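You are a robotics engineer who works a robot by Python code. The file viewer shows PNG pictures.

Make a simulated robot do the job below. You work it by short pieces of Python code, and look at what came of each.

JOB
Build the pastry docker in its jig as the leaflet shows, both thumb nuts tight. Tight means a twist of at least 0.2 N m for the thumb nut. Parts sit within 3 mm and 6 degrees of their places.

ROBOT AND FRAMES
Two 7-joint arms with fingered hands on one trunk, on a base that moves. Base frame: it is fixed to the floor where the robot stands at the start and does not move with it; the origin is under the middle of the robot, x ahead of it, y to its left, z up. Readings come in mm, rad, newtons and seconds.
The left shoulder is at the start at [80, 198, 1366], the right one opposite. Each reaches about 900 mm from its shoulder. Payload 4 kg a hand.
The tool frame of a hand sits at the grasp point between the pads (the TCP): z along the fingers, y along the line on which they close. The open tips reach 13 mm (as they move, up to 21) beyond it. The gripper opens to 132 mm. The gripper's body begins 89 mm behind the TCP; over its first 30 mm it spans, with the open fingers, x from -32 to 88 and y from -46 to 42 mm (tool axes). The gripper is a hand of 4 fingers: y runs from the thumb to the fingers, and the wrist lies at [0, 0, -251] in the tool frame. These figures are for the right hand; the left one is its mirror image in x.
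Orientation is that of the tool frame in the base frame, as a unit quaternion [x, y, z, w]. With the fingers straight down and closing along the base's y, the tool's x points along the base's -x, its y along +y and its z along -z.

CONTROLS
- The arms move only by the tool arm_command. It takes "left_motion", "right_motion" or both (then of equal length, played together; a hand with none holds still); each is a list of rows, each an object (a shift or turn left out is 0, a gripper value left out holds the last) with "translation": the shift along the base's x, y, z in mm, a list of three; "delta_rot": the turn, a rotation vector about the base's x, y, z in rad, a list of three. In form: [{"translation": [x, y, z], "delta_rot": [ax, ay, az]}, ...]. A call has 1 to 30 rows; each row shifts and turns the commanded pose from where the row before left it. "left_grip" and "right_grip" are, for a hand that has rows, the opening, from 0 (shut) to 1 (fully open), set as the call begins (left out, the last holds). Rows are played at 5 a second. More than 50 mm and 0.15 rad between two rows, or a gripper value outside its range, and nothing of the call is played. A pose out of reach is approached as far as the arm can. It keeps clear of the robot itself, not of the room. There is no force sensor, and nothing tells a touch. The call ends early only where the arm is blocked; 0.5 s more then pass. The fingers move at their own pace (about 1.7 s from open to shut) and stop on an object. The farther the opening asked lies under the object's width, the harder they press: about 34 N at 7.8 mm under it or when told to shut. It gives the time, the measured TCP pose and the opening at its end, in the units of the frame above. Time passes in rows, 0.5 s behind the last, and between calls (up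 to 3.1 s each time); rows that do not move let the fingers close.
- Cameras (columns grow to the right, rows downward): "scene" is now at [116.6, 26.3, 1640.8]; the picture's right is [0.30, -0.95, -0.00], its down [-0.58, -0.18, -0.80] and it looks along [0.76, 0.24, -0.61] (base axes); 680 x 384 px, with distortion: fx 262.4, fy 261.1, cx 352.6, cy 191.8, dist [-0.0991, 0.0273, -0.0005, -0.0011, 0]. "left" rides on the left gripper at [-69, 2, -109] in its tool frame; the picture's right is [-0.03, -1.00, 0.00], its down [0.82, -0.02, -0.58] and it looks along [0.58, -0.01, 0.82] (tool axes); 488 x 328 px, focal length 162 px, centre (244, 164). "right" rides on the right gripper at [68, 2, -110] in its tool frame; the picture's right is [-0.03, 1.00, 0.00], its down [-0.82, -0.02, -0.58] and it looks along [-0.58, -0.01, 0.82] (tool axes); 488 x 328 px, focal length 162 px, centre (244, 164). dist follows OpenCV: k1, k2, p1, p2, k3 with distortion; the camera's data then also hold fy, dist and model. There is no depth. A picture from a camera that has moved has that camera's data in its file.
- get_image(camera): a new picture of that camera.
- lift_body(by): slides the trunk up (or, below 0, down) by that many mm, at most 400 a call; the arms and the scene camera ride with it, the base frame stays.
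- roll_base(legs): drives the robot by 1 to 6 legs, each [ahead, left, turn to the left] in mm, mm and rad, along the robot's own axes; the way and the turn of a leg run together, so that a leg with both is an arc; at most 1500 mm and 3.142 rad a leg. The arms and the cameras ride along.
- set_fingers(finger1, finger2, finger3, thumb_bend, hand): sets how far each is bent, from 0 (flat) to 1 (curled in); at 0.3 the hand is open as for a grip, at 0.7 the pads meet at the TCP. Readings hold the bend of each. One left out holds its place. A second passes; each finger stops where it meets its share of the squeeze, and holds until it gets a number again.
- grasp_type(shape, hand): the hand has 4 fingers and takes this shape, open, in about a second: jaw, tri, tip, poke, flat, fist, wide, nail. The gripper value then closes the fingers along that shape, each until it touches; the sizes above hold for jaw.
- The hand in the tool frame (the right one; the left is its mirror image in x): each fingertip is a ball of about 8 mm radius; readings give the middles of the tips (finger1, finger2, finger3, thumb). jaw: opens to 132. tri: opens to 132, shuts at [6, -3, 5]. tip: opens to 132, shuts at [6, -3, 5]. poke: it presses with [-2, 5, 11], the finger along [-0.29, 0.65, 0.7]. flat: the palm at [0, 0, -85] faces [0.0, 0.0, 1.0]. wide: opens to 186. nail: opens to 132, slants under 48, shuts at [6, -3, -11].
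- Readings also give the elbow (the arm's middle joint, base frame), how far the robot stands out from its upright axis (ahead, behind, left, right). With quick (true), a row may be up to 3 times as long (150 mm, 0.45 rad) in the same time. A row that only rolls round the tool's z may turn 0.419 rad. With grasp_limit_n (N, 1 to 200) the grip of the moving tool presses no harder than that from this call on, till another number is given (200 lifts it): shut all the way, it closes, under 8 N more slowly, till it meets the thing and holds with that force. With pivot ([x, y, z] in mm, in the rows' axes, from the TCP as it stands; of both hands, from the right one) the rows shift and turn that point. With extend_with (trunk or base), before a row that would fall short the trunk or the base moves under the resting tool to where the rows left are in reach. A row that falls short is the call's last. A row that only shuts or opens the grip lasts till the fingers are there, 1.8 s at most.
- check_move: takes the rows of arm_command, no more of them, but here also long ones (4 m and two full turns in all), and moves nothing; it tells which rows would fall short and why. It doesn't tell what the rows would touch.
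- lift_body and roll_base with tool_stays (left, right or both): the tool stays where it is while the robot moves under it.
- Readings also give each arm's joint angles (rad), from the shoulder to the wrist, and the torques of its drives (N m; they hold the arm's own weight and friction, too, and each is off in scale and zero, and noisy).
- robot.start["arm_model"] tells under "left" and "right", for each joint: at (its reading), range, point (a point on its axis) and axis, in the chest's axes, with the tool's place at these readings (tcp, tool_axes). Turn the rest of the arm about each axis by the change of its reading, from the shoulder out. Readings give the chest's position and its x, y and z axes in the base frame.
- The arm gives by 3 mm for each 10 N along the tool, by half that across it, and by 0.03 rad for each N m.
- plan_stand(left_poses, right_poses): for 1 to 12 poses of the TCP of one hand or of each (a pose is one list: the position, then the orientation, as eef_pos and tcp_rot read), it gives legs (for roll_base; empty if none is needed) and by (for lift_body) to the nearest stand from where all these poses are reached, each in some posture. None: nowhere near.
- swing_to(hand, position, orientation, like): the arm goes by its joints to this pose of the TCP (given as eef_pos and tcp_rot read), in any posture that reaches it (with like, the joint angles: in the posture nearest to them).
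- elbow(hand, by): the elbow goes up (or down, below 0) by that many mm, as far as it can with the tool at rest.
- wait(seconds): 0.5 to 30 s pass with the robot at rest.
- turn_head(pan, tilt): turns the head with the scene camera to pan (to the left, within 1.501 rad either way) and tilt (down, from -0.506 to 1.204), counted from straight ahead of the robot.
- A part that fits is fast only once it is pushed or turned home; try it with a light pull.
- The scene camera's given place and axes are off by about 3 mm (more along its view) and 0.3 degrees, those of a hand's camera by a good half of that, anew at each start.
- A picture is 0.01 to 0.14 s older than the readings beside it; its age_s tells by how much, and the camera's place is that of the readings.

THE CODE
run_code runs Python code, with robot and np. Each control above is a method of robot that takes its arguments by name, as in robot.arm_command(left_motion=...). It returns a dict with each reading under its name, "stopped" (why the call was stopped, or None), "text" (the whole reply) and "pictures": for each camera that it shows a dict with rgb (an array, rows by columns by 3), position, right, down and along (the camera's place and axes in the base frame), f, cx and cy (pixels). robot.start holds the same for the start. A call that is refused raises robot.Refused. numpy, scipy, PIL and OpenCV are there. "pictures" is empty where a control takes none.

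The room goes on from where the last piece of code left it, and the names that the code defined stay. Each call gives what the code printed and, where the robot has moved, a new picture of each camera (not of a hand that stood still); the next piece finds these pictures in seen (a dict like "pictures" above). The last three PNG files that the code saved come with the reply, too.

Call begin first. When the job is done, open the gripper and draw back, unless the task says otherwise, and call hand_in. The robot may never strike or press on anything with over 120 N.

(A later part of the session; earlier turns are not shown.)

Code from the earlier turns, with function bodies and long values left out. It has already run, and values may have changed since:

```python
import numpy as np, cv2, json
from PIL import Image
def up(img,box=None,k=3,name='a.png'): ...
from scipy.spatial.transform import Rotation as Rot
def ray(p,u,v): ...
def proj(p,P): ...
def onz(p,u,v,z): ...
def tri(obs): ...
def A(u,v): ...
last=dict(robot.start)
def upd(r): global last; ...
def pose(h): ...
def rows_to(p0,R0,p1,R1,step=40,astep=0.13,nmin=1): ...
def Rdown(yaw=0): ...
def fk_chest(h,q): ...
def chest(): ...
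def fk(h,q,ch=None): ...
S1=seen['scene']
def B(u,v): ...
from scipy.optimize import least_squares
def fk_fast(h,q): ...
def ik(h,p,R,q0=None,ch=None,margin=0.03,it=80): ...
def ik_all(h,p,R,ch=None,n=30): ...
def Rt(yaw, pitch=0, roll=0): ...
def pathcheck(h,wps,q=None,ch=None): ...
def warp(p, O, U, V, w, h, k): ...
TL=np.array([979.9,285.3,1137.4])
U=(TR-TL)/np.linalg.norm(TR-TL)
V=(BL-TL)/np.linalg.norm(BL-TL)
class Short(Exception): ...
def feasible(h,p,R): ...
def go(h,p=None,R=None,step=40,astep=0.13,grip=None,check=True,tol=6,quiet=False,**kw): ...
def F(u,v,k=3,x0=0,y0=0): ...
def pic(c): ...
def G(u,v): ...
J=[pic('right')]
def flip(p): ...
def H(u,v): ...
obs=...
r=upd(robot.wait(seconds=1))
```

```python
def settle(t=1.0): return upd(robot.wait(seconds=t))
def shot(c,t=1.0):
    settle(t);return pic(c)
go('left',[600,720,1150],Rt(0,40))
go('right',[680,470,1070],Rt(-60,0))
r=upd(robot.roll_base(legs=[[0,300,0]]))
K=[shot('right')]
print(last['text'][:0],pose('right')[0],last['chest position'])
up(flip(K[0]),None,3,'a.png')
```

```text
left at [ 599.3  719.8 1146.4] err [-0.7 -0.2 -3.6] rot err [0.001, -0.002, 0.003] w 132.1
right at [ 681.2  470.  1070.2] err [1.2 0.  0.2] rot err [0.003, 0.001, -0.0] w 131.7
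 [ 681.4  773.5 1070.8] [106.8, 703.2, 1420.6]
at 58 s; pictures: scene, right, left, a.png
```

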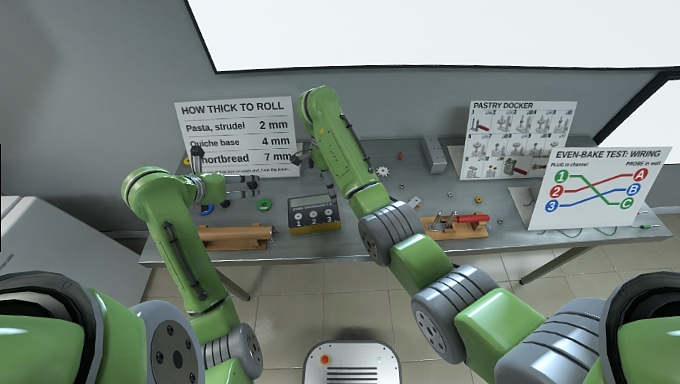

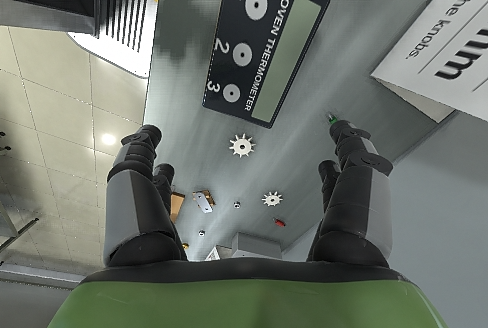

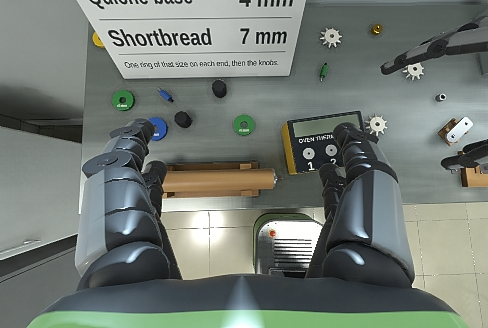

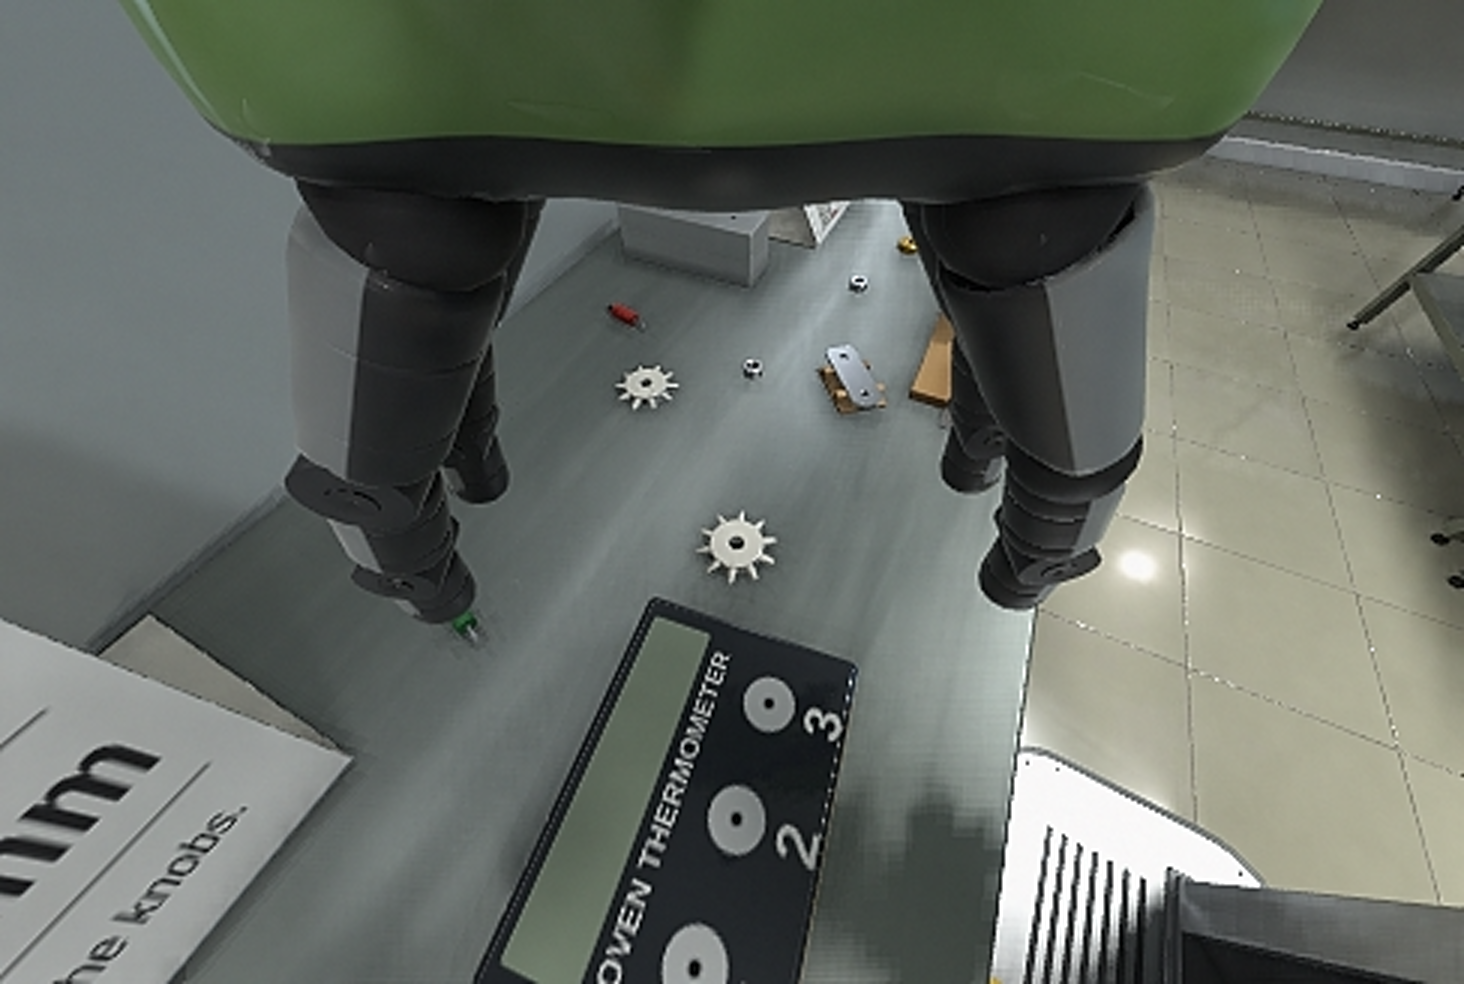

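```python
for uv in[(768,704),(736,819),(695,967)]: print(onz(K[0],*F(*uv),912))
views=[([670,790,1010],Rt(-90,0)),([660,790,1010],Rt(-45,0)),([660,790,1000],Rt(0,0)),([640,780,1060],Rt(0,-10)),([660,770,1010],Rt(45,0)),([680,770,1010],Rt(90,0)),([700,770,1020],Rt(135,0)),([700,770,1020],Rt(180,0))]
pathcheck('right',views)
```

```text
[657.9 778.2 912. ]
[649.4 829.2 912. ]
[640.9 880.  912. ]
[ 670.  790. 1010.] worst 0.0 [-0.53, 0.69, 0.2, 0.95, 2.28, 2.33, 2.81]
[ 660.  790. 1010.] worst 0.0 [-0.54, 0.61, 0.32, 0.92, 2.27, 2.35, 2.02]
[ 660.  790. 1000.] worst 0.0 [-0.54, 0.58, 0.38, 0.85, 2.32, 2.28, 1.28]
[ 640.  780. 1060.] worst 0.0 [-0.51, 0.63, 0.58, 0.64, 2.11, 2.67, 0.99]
[ 660.  770. 1010.] worst 0.0 [-0.51, 0.48, 0.58, 0.76, 2.3, 2.3, 0.45]
[ 680.  770. 1010.] worst 0.0 [-0.49, 0.56, 0.59, 0.6, 2.38, 2.18, -0.27]
[ 700.  770. 1020.] worst 0.0 [-0.48, 0.66, 0.6, 0.43, 2.43, 2.08, -1.02]
[ 700.  770. 1020.] worst 0.0 [-0.48, 0.66, 0.68, 0.31, 2.47, 2.02, -1.77]
at 58 s; pictures: none, as the robot has not moved
```

```python
for p,R in views:
    go('right',p,R,quiet=True);K.append(shot('right'))
def mosaic(ims,cols,name):
    h=max(i.shape[0] for i in ims);w=max(i.shape[1] for i in ims)
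    rows=-(-len(ims)//cols);M=np.zeros((h*rows,w*cols,3),np.uint8)
    for k,i in enumerate(ims):M[(k//cols)*h:(k//cols)*h+i.shape[0],(k%cols)*w:(k%cols)*w+i.shape[1]]=i
    Image.fromarray(M).save(name)
def ortho(p,c,z,half=40,k=5):
    # top view: picture up = +x, picture right = -y
    return warp(p,[c[0]+half,c[1]+half,z],[0,-1,0],[-1,0,0],2*half,2*half,k)
mosaic([ortho(p,(680,790),912,130,1.8) for p in K],3,'a.png')
```

```text
at 79 s; pictures: scene, right, a.png
```

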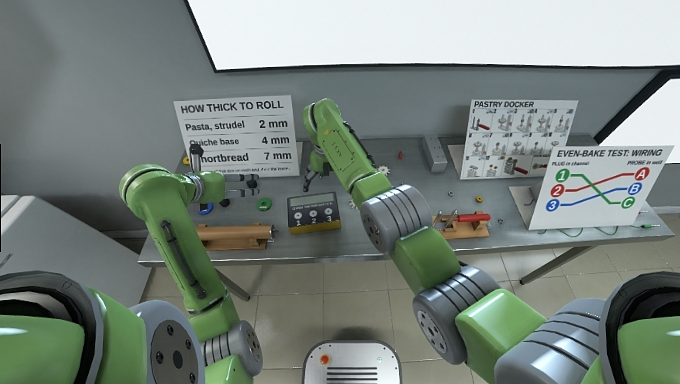

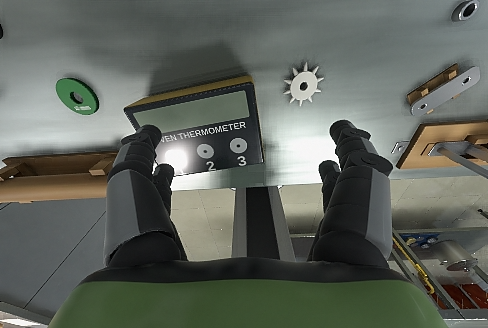

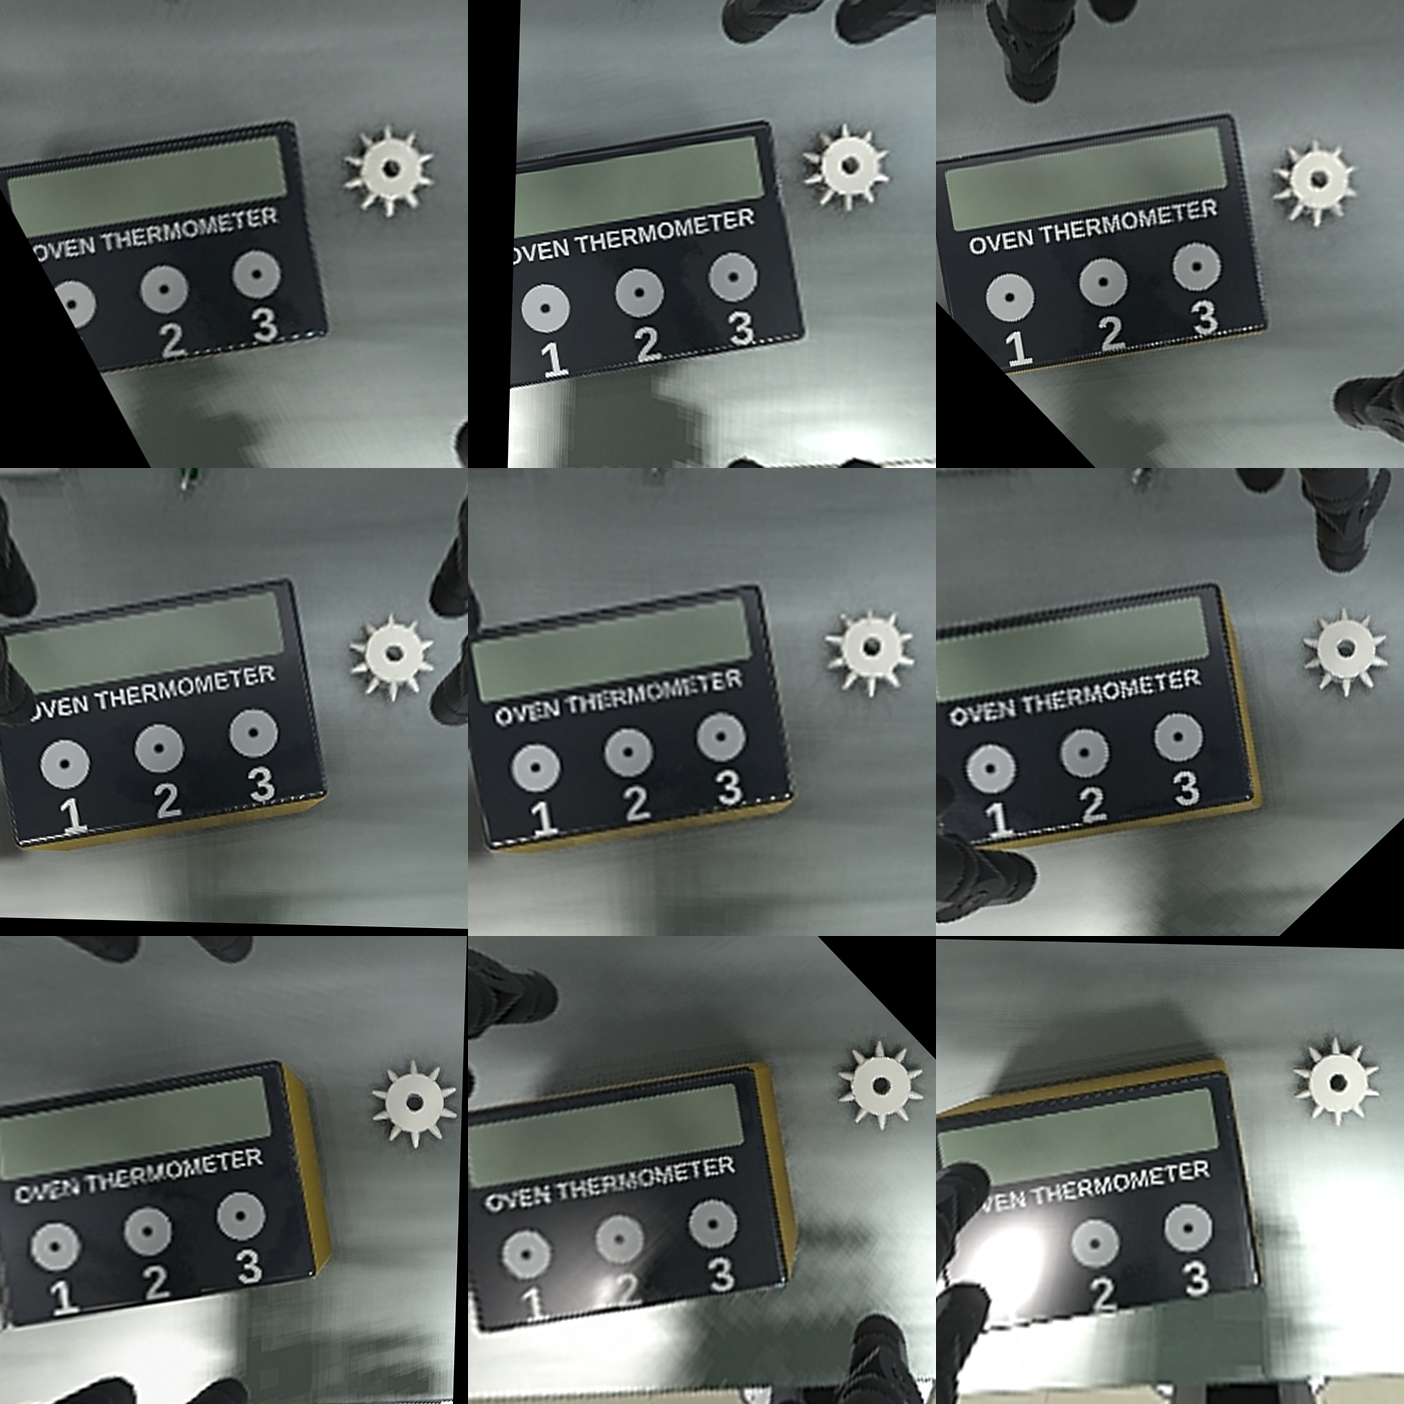

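```python
from scipy.ndimage import map_coordinates, gaussian_filter1d
def sample(p,P,img=None):
    g=img if img is not None else p['rgb'].astype(float).mean(2)
    m=proj(p,P.reshape(-1,3))
    return map_coordinates(g,[m[:,1],m[:,0]],order=3,mode='nearest').reshape(P.shape[:-1])
def circfit(p,c,z,r,pol=-1,w=4,angs=None,img=None,fixr=False,it=3,ret=False):
    c=np.array(c[:2],float);angs=np.radians(np.arange(0,360,6)) if angs is None else np.radians(angs)
    for k in range(it):
        rr=np.arange(r-w,r+w,0.1)
        D=np.stack([np.cos(angs),np.sin(angs)],1)
        P=np.concatenate([c+rr[None,:,None]*D[:,None,:],np.full((len(angs),len(rr),1),z)],2)
        s=sample(p,P,img);g=gaussian_filter1d(s,4,axis=1,order=1)*pol
        i=g.argmax(1);E=c+rr[i][:,None]*D;wt=np.sqrt(np.clip(g.max(1),0,None)/max(1e-6,np.median(g.max(1))));wt=np.minimum(wt,1)
        if fixr:
            o=least_squares(lambda x:(np.linalg.norm(E-x[:2],axis=1)-r)*wt,c,loss='cauchy',f_scale=0.3);c=o.x
        else:
            o=least_squares(lambda x:(np.linalg.norm(E-x[:2],axis=1)-x[2])*wt,np.r_[c,r],loss='cauchy',f_scale=0.3);c=o.x[:2];r=o.x[2]
        w=max(1.5,w*0.6)
    return np.r_[c,z],r,np.median(np.abs(o.fun))
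def M2W(k,u,v): 
    u-=468*(k%3);v-=468*(k//3);return np.array([680+130-v/1.8,790+130-u/1.8,912])
d3={0:(256,274),1:(733,277),2:(1197,267),3:(253,733),4:(721,737),5:(1178,737),6:(240,1216),7:(712,1224),8:(1188,1228)}
D3,e=tri([(K[k],*proj(K[k],M2W(k,*uv))[0]) for k,uv in d3.items()]);print(D3,e)
wh={0:(392,169),1:(850,166),2:(1319,180),3:(394,653),4:(872,647),5:(1346,650),6:(414,1102),7:(881,1086),8:(1337,1083)}
W3,e=tri([(K[k],*proj(K[k],M2W(k,*uv))[0]) for k,uv in wh.items()]);print(W3,e)
dv=np.array([-0.165,0.986,0])*50
OB=[]
for j in range(3):
    for k,p in enumerate(K):
        if (j==2 and k in(0,8)) or (j==1 and k==7):continue
        c,r,res=circfit(p,D3+j*dv,D3[2],12.5)
        print(j,k,c,round(r,2),round(res,2));OB.append((j,k,proj(p,c)[0]))
```

```text
[657.  780.  928.2] [1.2, 0.8, 0.8, 0.4, 0.8, 0.8, 0.7, 0.5, 0.9]
[723.5 687.6 883. ] [0.4, 0.6, 0.8, 0.5, 1.2, 0.8, 0.7, 0.9, 0.4]
0 0 [657.3 781.1 928.2] 12.28 0.1
0 1 [657.7 779.5 928.2] 12.26 0.1
0 2 [658.1 780.6 928.2] 12.16 0.1
0 3 [657.2 780.4 928.2] 12.18 0.1
0 4 [656.5 779.7 928.2] 12.32 0.1
0 5 [656.6 780.6 928.2] 12.23 0.09
0 6 [656.5 779.9 928.2] 12.18 0.09
0 7 [657.6 779.2 928.2] 12.25 0.11
0 8 [657.1 779.2 928.2] 12.16 0.1
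1 0 [649.5 829.3 928.2] 12.24 0.08
1 1 [649.6 827.5 928.2] 12.27 0.09
1 2 [650.2 828.3 928.2] 12.16 0.1
1 3 [649.3 828.4 928.2] 12.24 0.1
1 4 [648.4 828.  928.2] 12.34 0.1
1 5 [648.5 828.6 928.2] 12.23 0.1
1 6 [648.6 827.4 928.2] 12.07 0.11
1 8 [649.  827.  928.2] 12.12 0.08
2 1 [641.6 875.5 928.2] 12.27 0.09
2 2 [642.3 876.1 928.2] 12.19 0.05
2 3 [641.3 876.5 928.2] 12.28 0.09
2 4 [640.3 876.3 928.2] 12.29 0.09
2 5 [640.4 876.7 928.2] 12.27 0.09
2 6 [640.8 874.9 928.2] 12.1 0.16
2 7 [641.8 875.2 928.2] 12.1 0.1
at 79 s; pictures: none, as the robot has not moved
```

```python
for k,p in enumerate(K):
    c,r,res=circfit(p,W3,W3[2],4.5,pol=1,w=2.5);print(k,c,round(r,2),round(res,2));OB.append((3,k,proj(p,c)[0]))
def corr(p,x):
    Rc=np.array([p['right'],p['down'],p['along']]).T
    Rc=Rot.from_matrix(Rc).as_matrix()
    q=dict(p);q['position']=np.array(p['position'])+Rc@x[:3]
    R2=Rc@Rot.from_rotvec(x[3:6]).as_matrix()
    q['right'],q['down'],q['along']=R2.T
    return q
def res(x,useW=True):
    cams=[corr(p,x[:6]) for p in K];X=x[6:].reshape(-1,3)
    r=[(proj(cams[k],X[j])[0]-uv)/0.3 for j,k,uv in OB if useW or j<3]
    return np.r_[np.concatenate(r),x[:3]/1.5,x[3:6]/0.003]
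x0=np.r_[np.zeros(6),D3,D3+dv,D3+2*dv,W3]
for uw in(False,True):
    o=least_squares(res,x0,args=(uw,),x_scale=np.r_[1,1,1,.003,.003,.003,np.ones(12)])
    cov=np.linalg.pinv(o.jac.T@o.jac)
    print(np.round(o.x[:3],2).tolist(),np.round(o.x[3:6],4).tolist(),np.round(np.sqrt(np.diag(cov))[:6],4).tolist(),o.x[6:].reshape(-1,3),np.sqrt(np.mean(o.fun[:-6]**2))*0.3)
print(np.round(o.fun[:-6].reshape(-1,2)*0.3,2).tolist())
```

```text
0 [723.7 688.4 883. ] 5.05 0.09
1 [724.5 687.1 883. ] 5.28 0.18
2 [724.4 688.5 883. ] 5.28 0.1
3 [723.8 687.9 883. ] 5.13 0.18
4 [723.9 686.6 883. ] 5.33 0.11
5 [724.  688.1 883. ] 5.44 0.1
6 [723.2 687.9 883. ] 5.36 0.11
7 [724.  686.6 883. ] 5.48 0.1
8 [723.3 687.  883. ] 5.39 0.1
[-0.88, 0.43, -1.02] [-0.0065, 0.0012, -0.0009] [0.4592, 0.9422, 1.0071, 0.002, 0.0021, 0.0026] [[657.4 779.8 932. ]
 [649.4 827.2 932.4]
 [641.5 874.3 932.6]
 [723.5 687.6 883. ]] 0.2403477663948119
[-1.16, 0.03, -1.27] [-0.0061, 0.0026, -0.0008] [0.3985, 0.9103, 0.9623, 0.0019, 0.0019, 0.0024] [[657.3 779.8 930.7]
 [649.2 827.5 931.1]
 [641.2 875.  931.3]
 [723.7 688.4 887.2]] 0.2717094545819818
[[-0.0, 0.39], [0.18, -0.34], [-0.34, -0.04], [0.12, 0.06], [0.42, 0.04], [-0.24, -0.11], [0.03, -0.03], [0.33, 0.37], [-0.05, -0.2], [-0.29, 0.58], [0.12, -0.27], [-0.28, -0.23], [0.1, -0.01], [0.2, 0.11], [-0.25, -0.01], [0.11, 0.21], [-0.19, -0.05], [0.18, -0.18], [-0.16, -0.37], [-0.08, 0.15], [-0.19, 0.27], [-0.5, -0.07], [0.1, 0.26], [0.56, 0.23], [0.14, 0.02], [0.03, -0.2], [-0.19, 0.15], [0.06, 0.21], [0.67, -0.28], [-0.14, -0.12], [-0.3, -0.52], [0.1, 0.83], [0.19, -0.38]]
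at 79 s; pictures: none, as the robot has not moved
```

```python
XC=np.array([-0.8,0.1,-0.6,-0.004,0.0015,-0.0005])
go('right',[715,720,1020],Rt(90,0),quiet=True)
go('right',[715,700,990],Rt(0,0),quiet=True)
r=upd(robot.grasp_type(shape='nail',hand='right'));print(r['right_fingertips'],r['right_bend'],r['right_grip_width'])
def grip(h,g,n=1,**kw):
    r=upd(robot.arm_command(**{h+'_motion':[{}]*n,h+'_grip':g},**kw))
    print('w',r[h+'_grip_width'],r[h+'_fingertips'],r[h+'_bend']);return r
ims=[]
for g in(0.5,0.36,0.2,0.1):
    grip('right',g);p=shot('right',0.5);ims.append(cv2.resize(flip(p)[40:260,100:390],None,fx=2.5,fy=2.5,interpolation=cv2.INTER_CUBIC));print(last['right_fingertips'],last['right_grip_width'])
mosaic(ims,2,'a.png')
```

```text
[[17.9, 74.0, 5.6], [-18.2, 74.5, 5.0], [-18.2, -73.6, 5.1], [17.7, -74.2, 4.9]] [0.3, 0.3, 0.3, 0.3] 131.7
w 66.3 [[17.6, 40.6, 1.2], [-18.0, 40.4, 0.7], [-17.7, -40.4, 1.1], [18.4, -41.3, 2.5]] [0.51, 0.51, 0.51, 0.45]
[[17.8, 41.1, 1.2], [-17.3, 41.2, 0.9], [-18.5, -40.9, 1.0], [18.0, -41.3, 1.3]] 66.1
w 47.1 [[17.4, 30.2, -10.6], [-17.7, 29.9, -10.8], [-18.4, -30.3, -10.8], [17.8, -30.9, -10.3]] [0.6, 0.6, 0.6, 0.43]
[[17.6, 31.0, -11.0], [-18.6, 31.2, -10.7], [-17.2, -31.6, -10.4], [17.8, -31.5, -10.6]] 48.0
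w 25.2 [[18.3, 19.0, -10.8], [-17.9, 19.7, -10.8], [-17.8, -21.2, -11.1], [17.8, -20.8, -11.2]] [0.68, 0.68, 0.68, 0.51]
[[18.0, 21.4, -9.8], [-17.8, 21.1, -10.7], [-17.8, -21.2, -11.1], [17.8, -20.8, -11.2]] 25.5
w 12.9 [[18.2, 13.0, -11.3], [-18.1, 13.6, -10.8], [-17.3, -12.6, -12.0], [18.5, -14.7, -10.7]] [0.72, 0.72, 0.72, 0.56]
[[17.6, 13.1, -10.4], [-18.2, 12.9, -11.7], [-16.9, -14.1, -11.1], [18.5, -14.7, -10.7]] 12.4
at 93 s; pictures: scene, right, a.png
```

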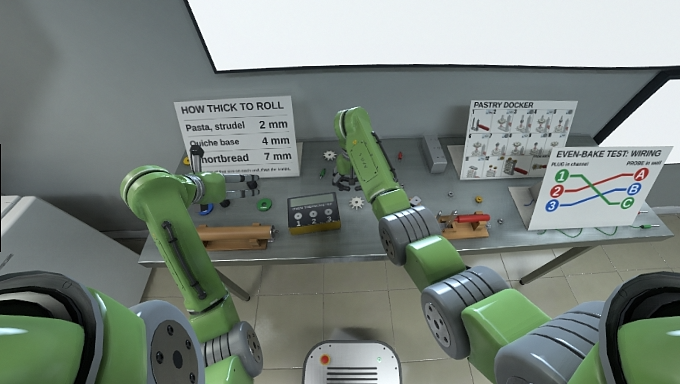

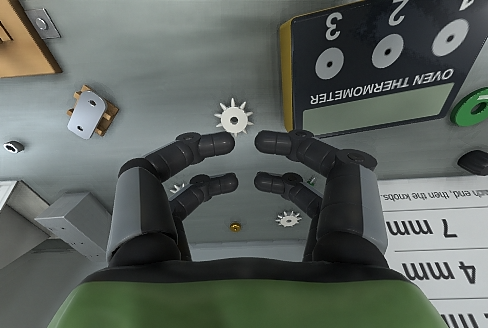

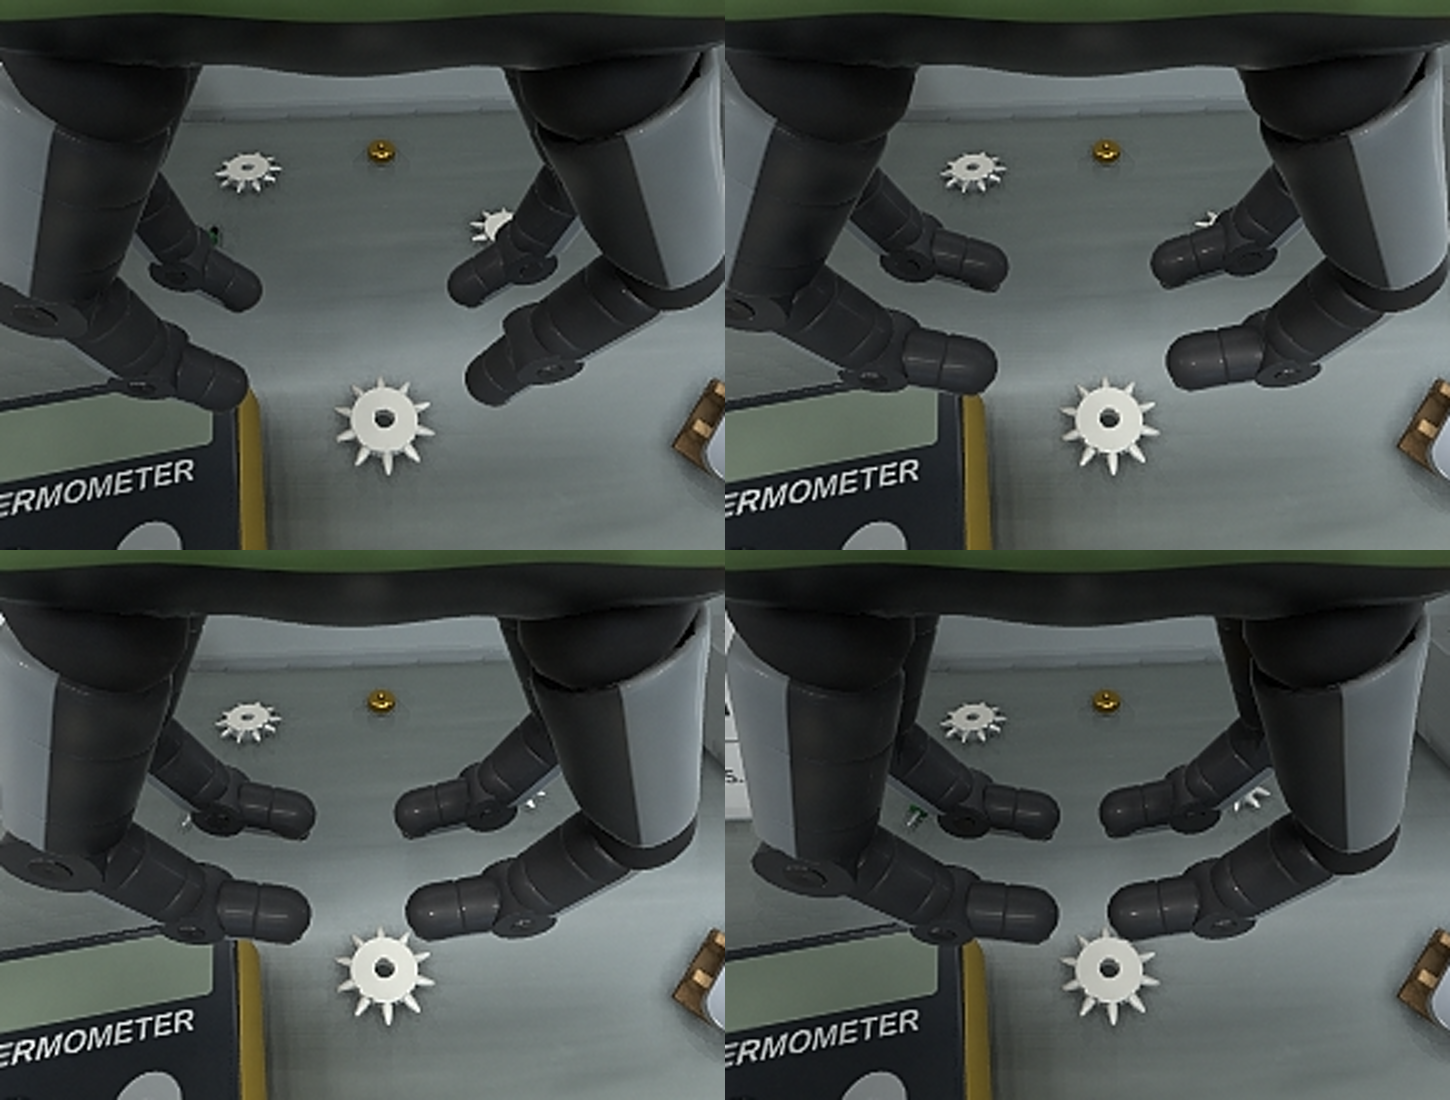

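```python
grip('right',1.0)
Wv=[]
for p,R in[([735,690,935],Rt(0,0)),([700,680,935],Rt(0,0))]:
    pass
go('right',[720,670,990],Rt(90,0),quiet=True)
go('right',[720,660,925],Rt(90,0));Wv.append(shot('right'))
go('right',[720,600,930],Rt(90,0));Wv.append(shot('right'))
up(flip(Wv[0]),(170,110,320,230),8,'a.png');up(flip(Wv[1]),(170,60,320,180),8,'b.png')
mosaic([ortho(p,W3,883,35,8) for p in Wv+[K[7]]],3,'c.png')
```

```text
w 132.0 [[18.1, 74.2, 5.0], [-18.3, 74.2, 4.9], [-17.2, -74.1, 5.2], [18.3, -74.3, 5.9]] [0.3, 0.3, 0.3, 0.3]
right at [719.  660.1 926.9] err [-1.   0.1  1.9] rot err [0.003, -0.003, -0.004] w 132.0
right at [717.6 601.9 927.7] err [-2.4  1.9 -2.3] rot err [0.001, 0.007, 0.004] w 132.0
at 103 s; pictures: scene, right, a.png, b.png, c.png
```

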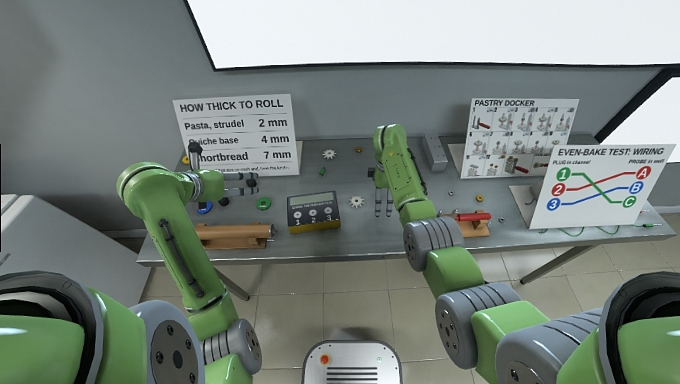

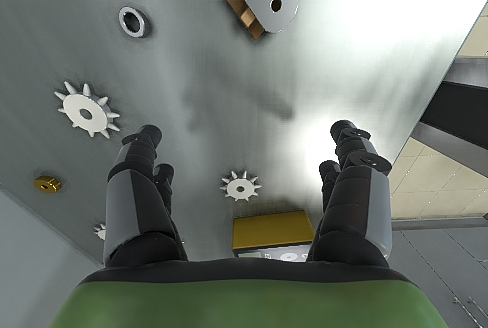

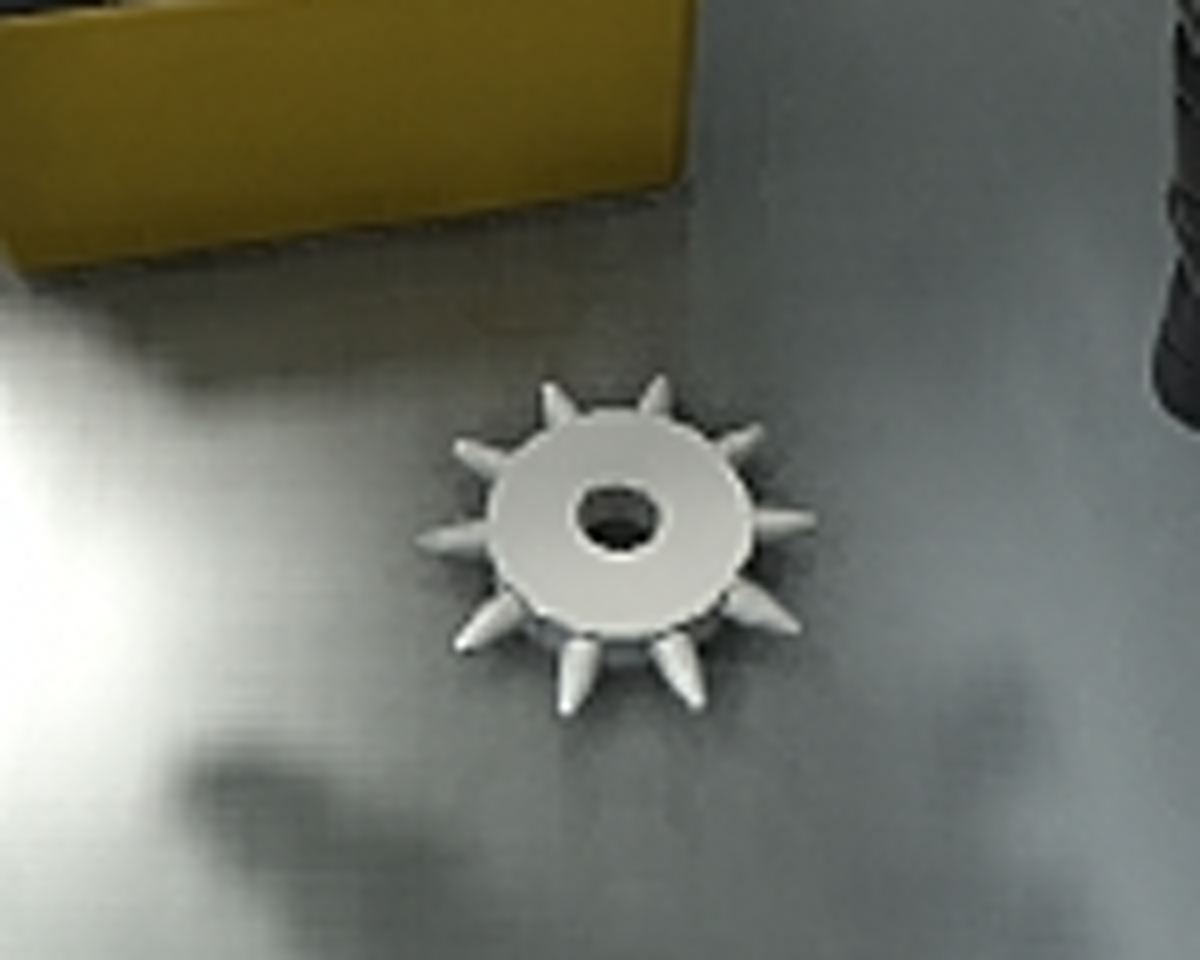

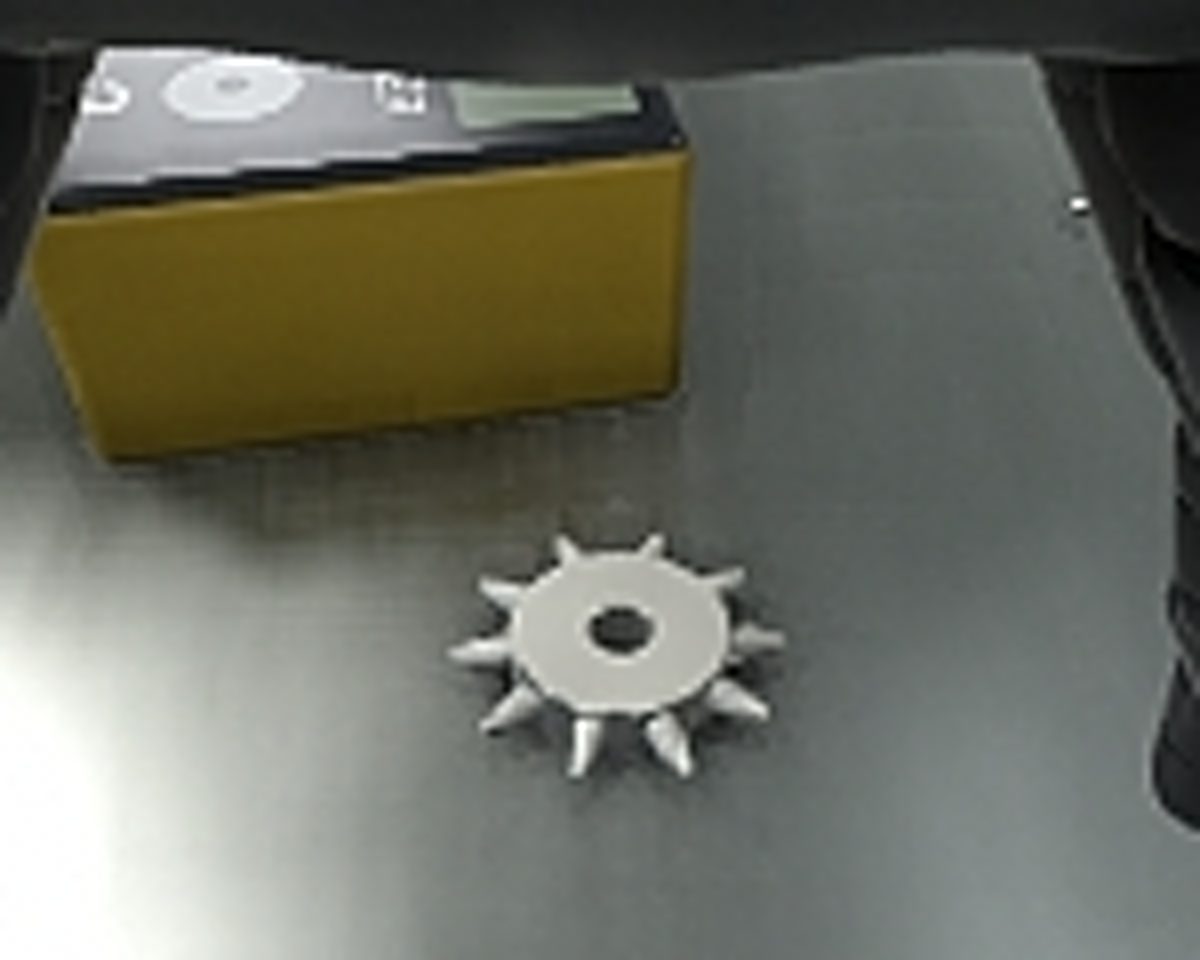

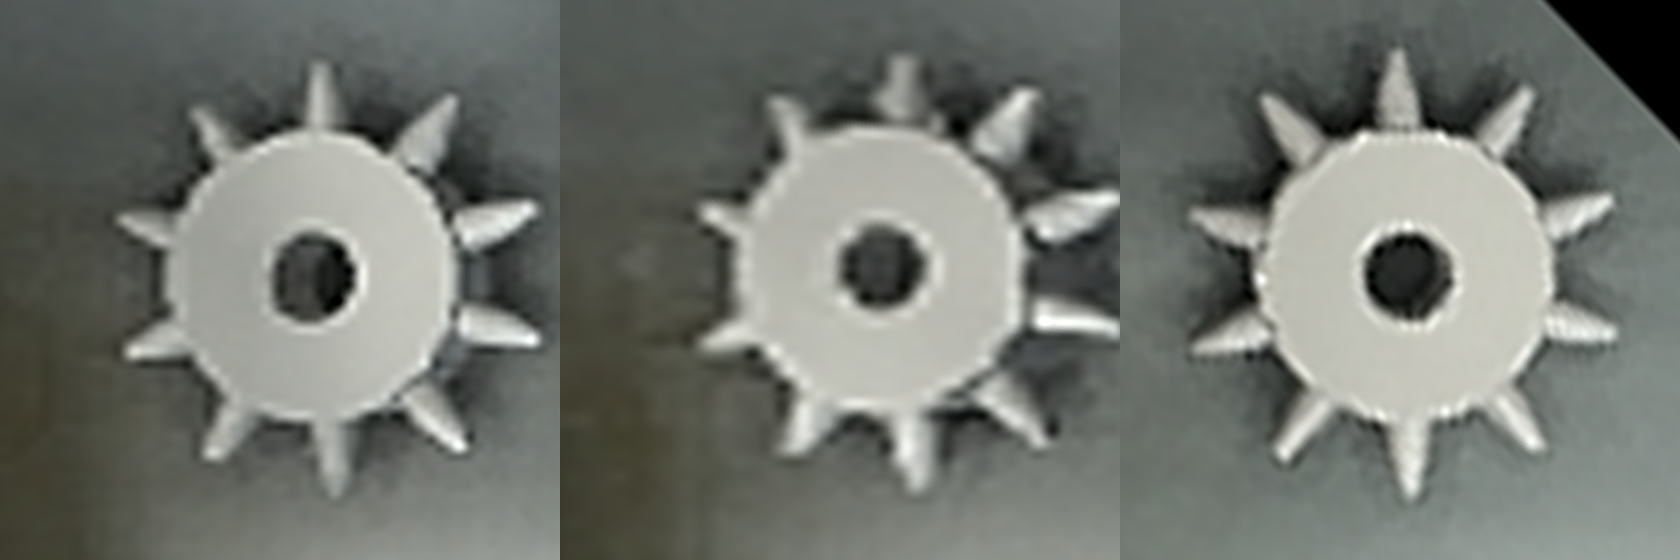

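```python
K2=K+Wv
OB2=list(OB)
for k in(9,10):
    c,r,res_=circfit(K2[k],W3-[0,4.5,0],883,5.3,pol=1,w=2.5);print(c,r);OB2.append((3,k,proj(K2[k],c)[0]))
OB2.append((0,10,np.array(F(234,84,8,170,60))))
def BA(cams0,OBs,X0,sig=0.2,sp=0.35,sr=0.0015,x0=None):
    n=len(cams0);m=len(X0)
    def res(x):
        X=x[6:6+3*m].reshape(-1,3);N=x[6+3*m:].reshape(-1,6)
        cams=[corr(p,x[:6]+N[i]) for i,p in enumerate(cams0)]
        r=[(proj(cams[k],X[j])[0]-uv)/sig for j,k,uv in OBs]
        return np.r_[np.concatenate(r),x[:3]/1.5,x[3:6]/0.003,(N/np.array([sp]*3+[sr]*3)).ravel()]
    x=np.r_[np.zeros(6),np.ravel(X0),np.zeros(6*n)]
    o=least_squares(res,x,x_scale=np.r_[1,1,1,.003,.003,.003,np.ones(3*m),np.tile([1,1,1,.003,.003,.003],n)],loss='soft_l1')
    cov=np.linalg.pinv(o.jac.T@o.jac)
    print('mount',np.round(o.x[:3],2).tolist(),np.round(o.x[3:6],4).tolist(),'sd',np.round(np.sqrt(np.diag(cov))[:6],4).tolist())
    print(o.x[6:6+3*m].reshape(-1,3),'rms',np.sqrt(np.mean(o.fun[:2*len(OBs)]**2))*sig, 'pose noise rms',np.sqrt(np.mean(o.fun[-6*n:]**2)))
    return o
o=BA(K2,OB2,[D3,D3+dv,D3+2*dv,W3])
print(np.round(o.fun[:2*len(OB2)].reshape(-1,2)*0.2,2).tolist())
```

```text
[723.8 683.5 883. ] 5.386909715035305
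[725.1 682.4 883. ] 5.202360216329661
mount [-1.06, -0.74, -2.75] [-0.0012, 0.0023, -0.0008] sd [0.5394, 1.3307, 1.9588, 0.0018, 0.0024, 0.0022]
[[656.7 779.8 925.2]
 [648.5 828.9 925.2]
 [640.2 878.1 925.3]
 [725.1 685.4 879.5]] rms 0.08260347979219922 pose noise rms 0.6678856113564676
[[0.01, 0.11], [-0.0, -0.05], [-0.05, 0.06], [0.14, 0.0], [0.09, 0.04], [-0.01, -0.02], [-0.04, -0.01], [0.06, 0.0], [0.0, 0.05], [-0.12, 0.05], [0.05, -0.02], [-0.04, -0.03], [-0.01, -0.09], [-0.0, 0.06], [-0.07, 0.01], [-0.03, 0.07], [-0.12, -0.0], [0.04, -0.01], [0.01, -0.16], [-0.1, -0.02], [-0.1, 0.08], [-0.11, 0.02], [0.04, 0.24], [0.09, -0.0], [0.12, -0.03], [-0.14, 0.04], [-0.04, 0.16], [0.05, 0.05], [0.13, -0.16], [0.14, -0.11], [-0.0, -0.16], [-0.1, 0.05], [0.15, -0.12], [-0.06, 0.08], [0.07, 0.0], [0.05, -0.05]]
at 103 s; pictures: none, as the robot has not moved
```

```python
XC={'right':o.x[:6].copy(),'left':np.zeros(6),'scene':np.zeros(6)}
def pic(c):
    r=robot.get_image(camera=c);p=corr(dict(r['pictures'][c]),XC[c]);p['raw']=r['pictures'][c]
    if c!='scene': p['tcp']=np.array(last[c+'_eef_pos']);p['q']=np.array(last[c+'_tcp_rot']);p['hand']=c;p['tips']=np.array(last[c+'_fingertips'])
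    return p
def step(h,d=(0,0,0),rv=(0,0,0),n=1,t=0.7,show=True,**kw):
    r=upd(robot.arm_command(**{h+'_motion':[{'translation':(np.array(d,float)/n).tolist(),'delta_rot':(np.array(rv,float)/n).tolist()}]*n},**kw))
    if t:settle(t)
    if show:print(pose(h)[0],last[h+'_tcp_rot'],'w',last[h+'_grip_width'],'tipz',[a[2] for a in last[h+'_fingertips']],'chest z',last['chest position'][2])
    return r
grip('right',0.36)
print(pose('right')[0])
for d in[(0,0,0),(0,0,0),(1,0,0),(1,0,0),(0,1,0),(0,1,0),(0,0,-1),(0,0,-1),(-2,-2,-20),(0,0,-5),(0,0,-5)]:
    step('right',d,n=1+int(abs(d[2])>8))
```

```text
w 47.1 [[17.9, 30.1, -11.1], [-18.1, 29.8, -11.5], [-17.8, -29.6, -10.1], [18.3, -30.9, -10.3]] [0.61, 0.61, 0.61, 0.43]
[717.6 602.1 927.7]
[717.6 602.1 927.7] [0.709, -0.706, -0.003, 0.002] w 48.2 tipz [-10.6, -11.2, -10.7, -10.4] chest z 1411.4
[717.6 602.1 927.7] [0.709, -0.706, -0.003, 0.002] w 48.2 tipz [-10.6, -11.2, -10.7, -10.4] chest z 1411.4
[718.4 601.4 929.2] [0.709, -0.706, -0.003, 0.002] w 48.2 tipz [-10.6, -11.2, -10.7, -10.4] chest z 1411.4
[720.3 601.3 927. ] [0.709, -0.706, -0.003, 0.002] w 48.2 tipz [-10.6, -11.2, -10.7, -10.4] chest z 1411.4
[721.9 602.7 928.9] [0.709, -0.706, -0.003, 0.002] w 48.2 tipz [-10.6, -11.2, -10.7, -10.4] chest z 1411.4
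[722.1 603.4 927.4] [0.709, -0.706, -0.003, 0.002] w 48.2 tipz [-10.6, -11.2, -10.7, -10.4] chest z 1411.4
[722.2 602.  926.7] [0.709, -0.706, -0.003, 0.002] w 48.2 tipz [-10.6, -11.2, -10.7, -10.4] chest z 1411.4
[723.8 603.4 925. ] [0.709, -0.706, -0.003, 0.002] w 48.2 tipz [-10.6, -11.2, -10.7, -10.4] chest z 1411.4
[721.2 600.8 906.1] [0.709, -0.705, -0.002, 0.001] w 48.2 tipz [-10.6, -11.2, -10.7, -10.4] chest z 1411.4
[719.8 601.3 902.7] [0.709, -0.705, -0.002, 0.001] w 48.2 tipz [-10.6, -11.2, -10.7, -10.4] chest z 1411.4
[720.  602.  897.5] [0.709, -0.705, -0.002, 0.001] w 48.2 tipz [-10.6, -11.2, -10.7, -10.4] chest z 1411.4
at 118 s; pictures: scene, right
```

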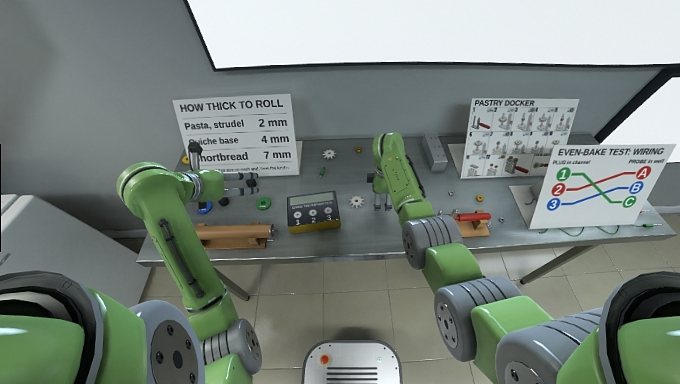

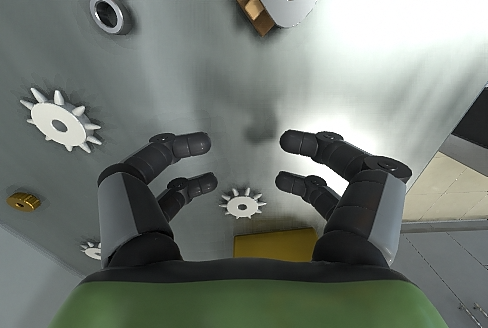

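```python
for p in K+Wv:
    Rc=np.array([p['right'],p['down'],p['along']]).T;Rtool=Rot.from_quat(p['q']).as_matrix()
    print(np.round(Rtool.T@(p['position']-p['tcp']),2).tolist(),np.round(Rot.from_matrix(Rtool.T@Rc).as_rotvec(),4).tolist())
print(np.round(o.x[6+12:].reshape(-1,6),4)*[1,1,1,1000,1000,1000])
T=[]
for d in[(0,0,0),(0,0,1),(0,0,1),(0,0,1),(1,0,0),(1,0,0),(-2,0,-3)]:
    step('right',d);p=pic('right');T.append(p);print('   cam',p['raw']['position'],circfit(p,[725.1,685.4],879.5,5.3,pol=1,w=2.5)[0])
```

```text
[68.58, 2.89, -108.31] [-0.4755, -0.4889, 1.5422]
[68.37, 1.54, -109.62] [-0.4787, -0.4895, 1.5397]
[67.41, 2.29, -107.95] [-0.4794, -0.4876, 1.5415]
[69.46, 1.26, -109.58] [-0.4787, -0.4911, 1.5422]
[67.8, 1.46, -110.1] [-0.4749, -0.4905, 1.5392]
[67.45, 1.76, -110.17] [-0.4781, -0.4872, 1.5419]
[67.46, 1.17, -109.6] [-0.4762, -0.4857, 1.5415]
[69.15, 1.66, -109.08] [-0.481, -0.4912, 1.5406]
[68.48, 1.19, -108.24] [-0.4811, -0.4926, 1.5411]
[69.11, 1.9, -107.71] [-0.4798, -0.4885, 1.541]
[68.84, 1.17, -109.79] [-0.4761, -0.4912, 1.5386]
[[-0.1  0.4  0.2 -4.3  0.1 -0.6]
 [ 0.1 -0.2 -0.   0.4 -0.4  0.7]
 [-0.3 -0.1 -0.7  0.4 -0.8 -0.7]
 [ 0.1 -0.2  0.1  0.3  0.5 -0.5]
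 [ 0.2  0.2  0.2 -0.6  0.9  0.7]
 [-0.1 -0.2  0.2  0.9 -0.7  0.9]
 [-0.1  0.1 -0.5 -0.1 -0.5  0.4]
 [ 0.   0.1  0.2 -1.   0.4 -0.6]
 [ 0.1 -0.1 -0.3  1.2  0.5  0.1]
 [-0.2  0.2  0.  -0.7 -0.6 -0.1]
 [ 0.4 -0.1  0.   0.5  1.4 -0.5]]
[719.9 602.  897.5] [0.709, -0.705, -0.002, 0.001] w 48.2 tipz [-10.6, -11.2, -10.7, -10.4] chest z 1411.4
   cam [ 720.2  532.9 1005.8] [725.9 684.  879.5]
[719.9 602.  897.5] [0.709, -0.705, -0.002, 0.001] w 48.2 tipz [-10.6, -11.2, -10.7, -10.4] chest z 1411.4
   cam [ 720.2  532.9 1005.8] [725.9 684.1 879.5]
[720.5 601.5 897.5] [0.709, -0.705, -0.002, 0.001] w 48.2 tipz [-10.6, -11.2, -10.7, -10.4] chest z 1411.4
   cam [ 719.   533.  1007.1] [724.2 685.1 879.5]
[720.3 601.7 900.1] [0.709, -0.705, -0.002, 0.001] w 48.2 tipz [-10.6, -11.2, -10.7, -10.4] chest z 1411.4
   cam [ 720.2  532.5 1008.7] [725.5 685.2 879.5]
[722.7 601.2 899.1] [0.709, -0.705, -0.002, 0.001] w 48.2 tipz [-10.6, -11.2, -10.7, -10.4] chest z 1411.4
   cam [ 722.2  532.6 1008.1] [725.9 684.6 879.5]
[722.7 601.2 899.2] [0.709, -0.705, -0.002, 0.001] w 48.2 tipz [-10.6, -11.2, -10.7, -10.4] chest z 1411.4
   cam [ 722.2  532.6 1008.1] [725.9 684.5 879.5]
[720.6 600.2 894.9] [0.709, -0.705, -0.002, 0.001] w 48.2 tipz [-10.6, -11.2, -10.7, -10.4] chest z 1411.4
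   cam [ 720.5  532.9 1005.3] [725.2 686.4 879.5]
at 126 s; pictures: scene
```

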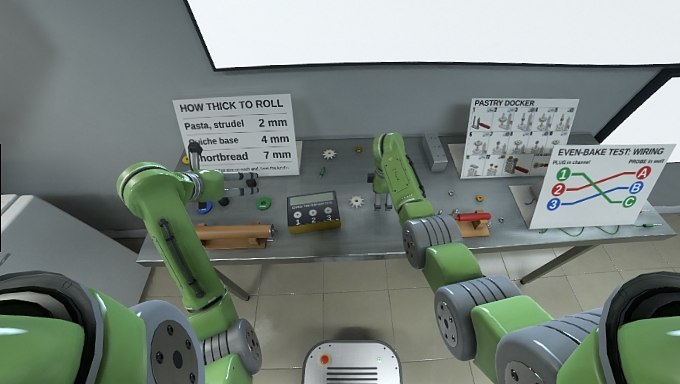

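```python
def withimg(p,q): 
    a=dict(p);a['rgb']=q['rgb'];return a
base=T[0]
def rel(p):
    a=withimg(base,p)
    c1=circfit(a,c1_0,879.5,5.3,pol=1,w=3.5)[0];c2=circfit(a,c2_0,879.5,5.3,pol=1,w=3.5)[0]
    return c1,c2
c1_0=np.array([725.5,684]);c2_0=onz(base,59,125,879.5)[:2];print(c2_0)
def solve_t(p):
    c1,c2=rel(p);uv=[proj(base,c1)[0],proj(base,c2)[0]]
    def f(t):
        a=dict(base);a['position']=base['position']+t
        return np.r_[proj(a,X1)[0]-uv[0],proj(a,X2)[0]-uv[1]]
    return least_squares(f,np.zeros(3)).x
X1,X2=rel(base)
for p in T: print(np.round(solve_t(p),2).tolist())
print('---')
cum=np.zeros(3)
for d in[(0,0,0),(.5,0,0),(.5,0,0),(.5,0,0),(.5,0,0),(-.5,0,0),(-.5,0,0),(-.5,0,0),(-.5,0,0),(0,.5,0),(0,.5,0),(0,.5,0),(0,.5,0),(0,-1,0),(0,-1,0)]:
    cum+=d;step('right',d,show=False);p=pic('right');print(cum,np.round(solve_t(p),2).tolist(),pose('right')[0])
```

```text
[873.9 578.8]
[0.0, 0.0, 0.0]
[-0.02, -0.01, -0.04]
[0.24, -0.46, 1.14]
[0.41, 0.01, 2.28]
[1.63, -0.5, 2.41]
[1.66, -0.43, 2.42]
[0.67, -0.94, -1.07]
---
[0. 0. 0.] [0.65, -0.93, -1.05] [720.6 600.2 894.9]
[0.5 0.  0. ] [0.67, -0.91, -1.06] [720.6 600.2 894.9]
[1. 0. 0.] [1.2, -0.94, -0.83] [721.  600.2 895.2]
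[1.5 0.  0. ] [1.49, -0.46, -0.87] [722.5 601.4 897.1]
[2. 0. 0.] [2.62, 0.08, -0.66] [722.6 601.8 896. ]
[1.5 0.  0. ] [1.97, -0.41, -0.64] [721.6 600.9 896.1]
[1. 0. 0.] [2.02, -0.4, -0.68] [721.5 600.9 896.1]
[0.5 0.  0. ] [1.32, -0.23, -1.31] [721.2 601.2 895.3]
[0. 0. 0.] [0.29, -0.59, -0.5] [720.7 601.2 896.3]
[0.  0.5 0. ] [0.97, 0.25, -1.11] [720.9 601.1 897.1]
[0. 1. 0.] [0.93, 0.25, -1.08] [720.9 601.1 897.1]
[0.  1.5 0. ] [0.07, 0.7, -0.73] [719.9 601.8 895.8]
[0. 2. 0.] [0.43, 1.7, -0.32] [720.6 603.1 896.8]
[0. 1. 0.] [0.49, 1.12, -0.03] [720.9 602.6 897. ]
[0. 0. 0.] [0.02, -0.17, -0.03] [719.9 601.9 896.8]
at 143 s; pictures: scene
```

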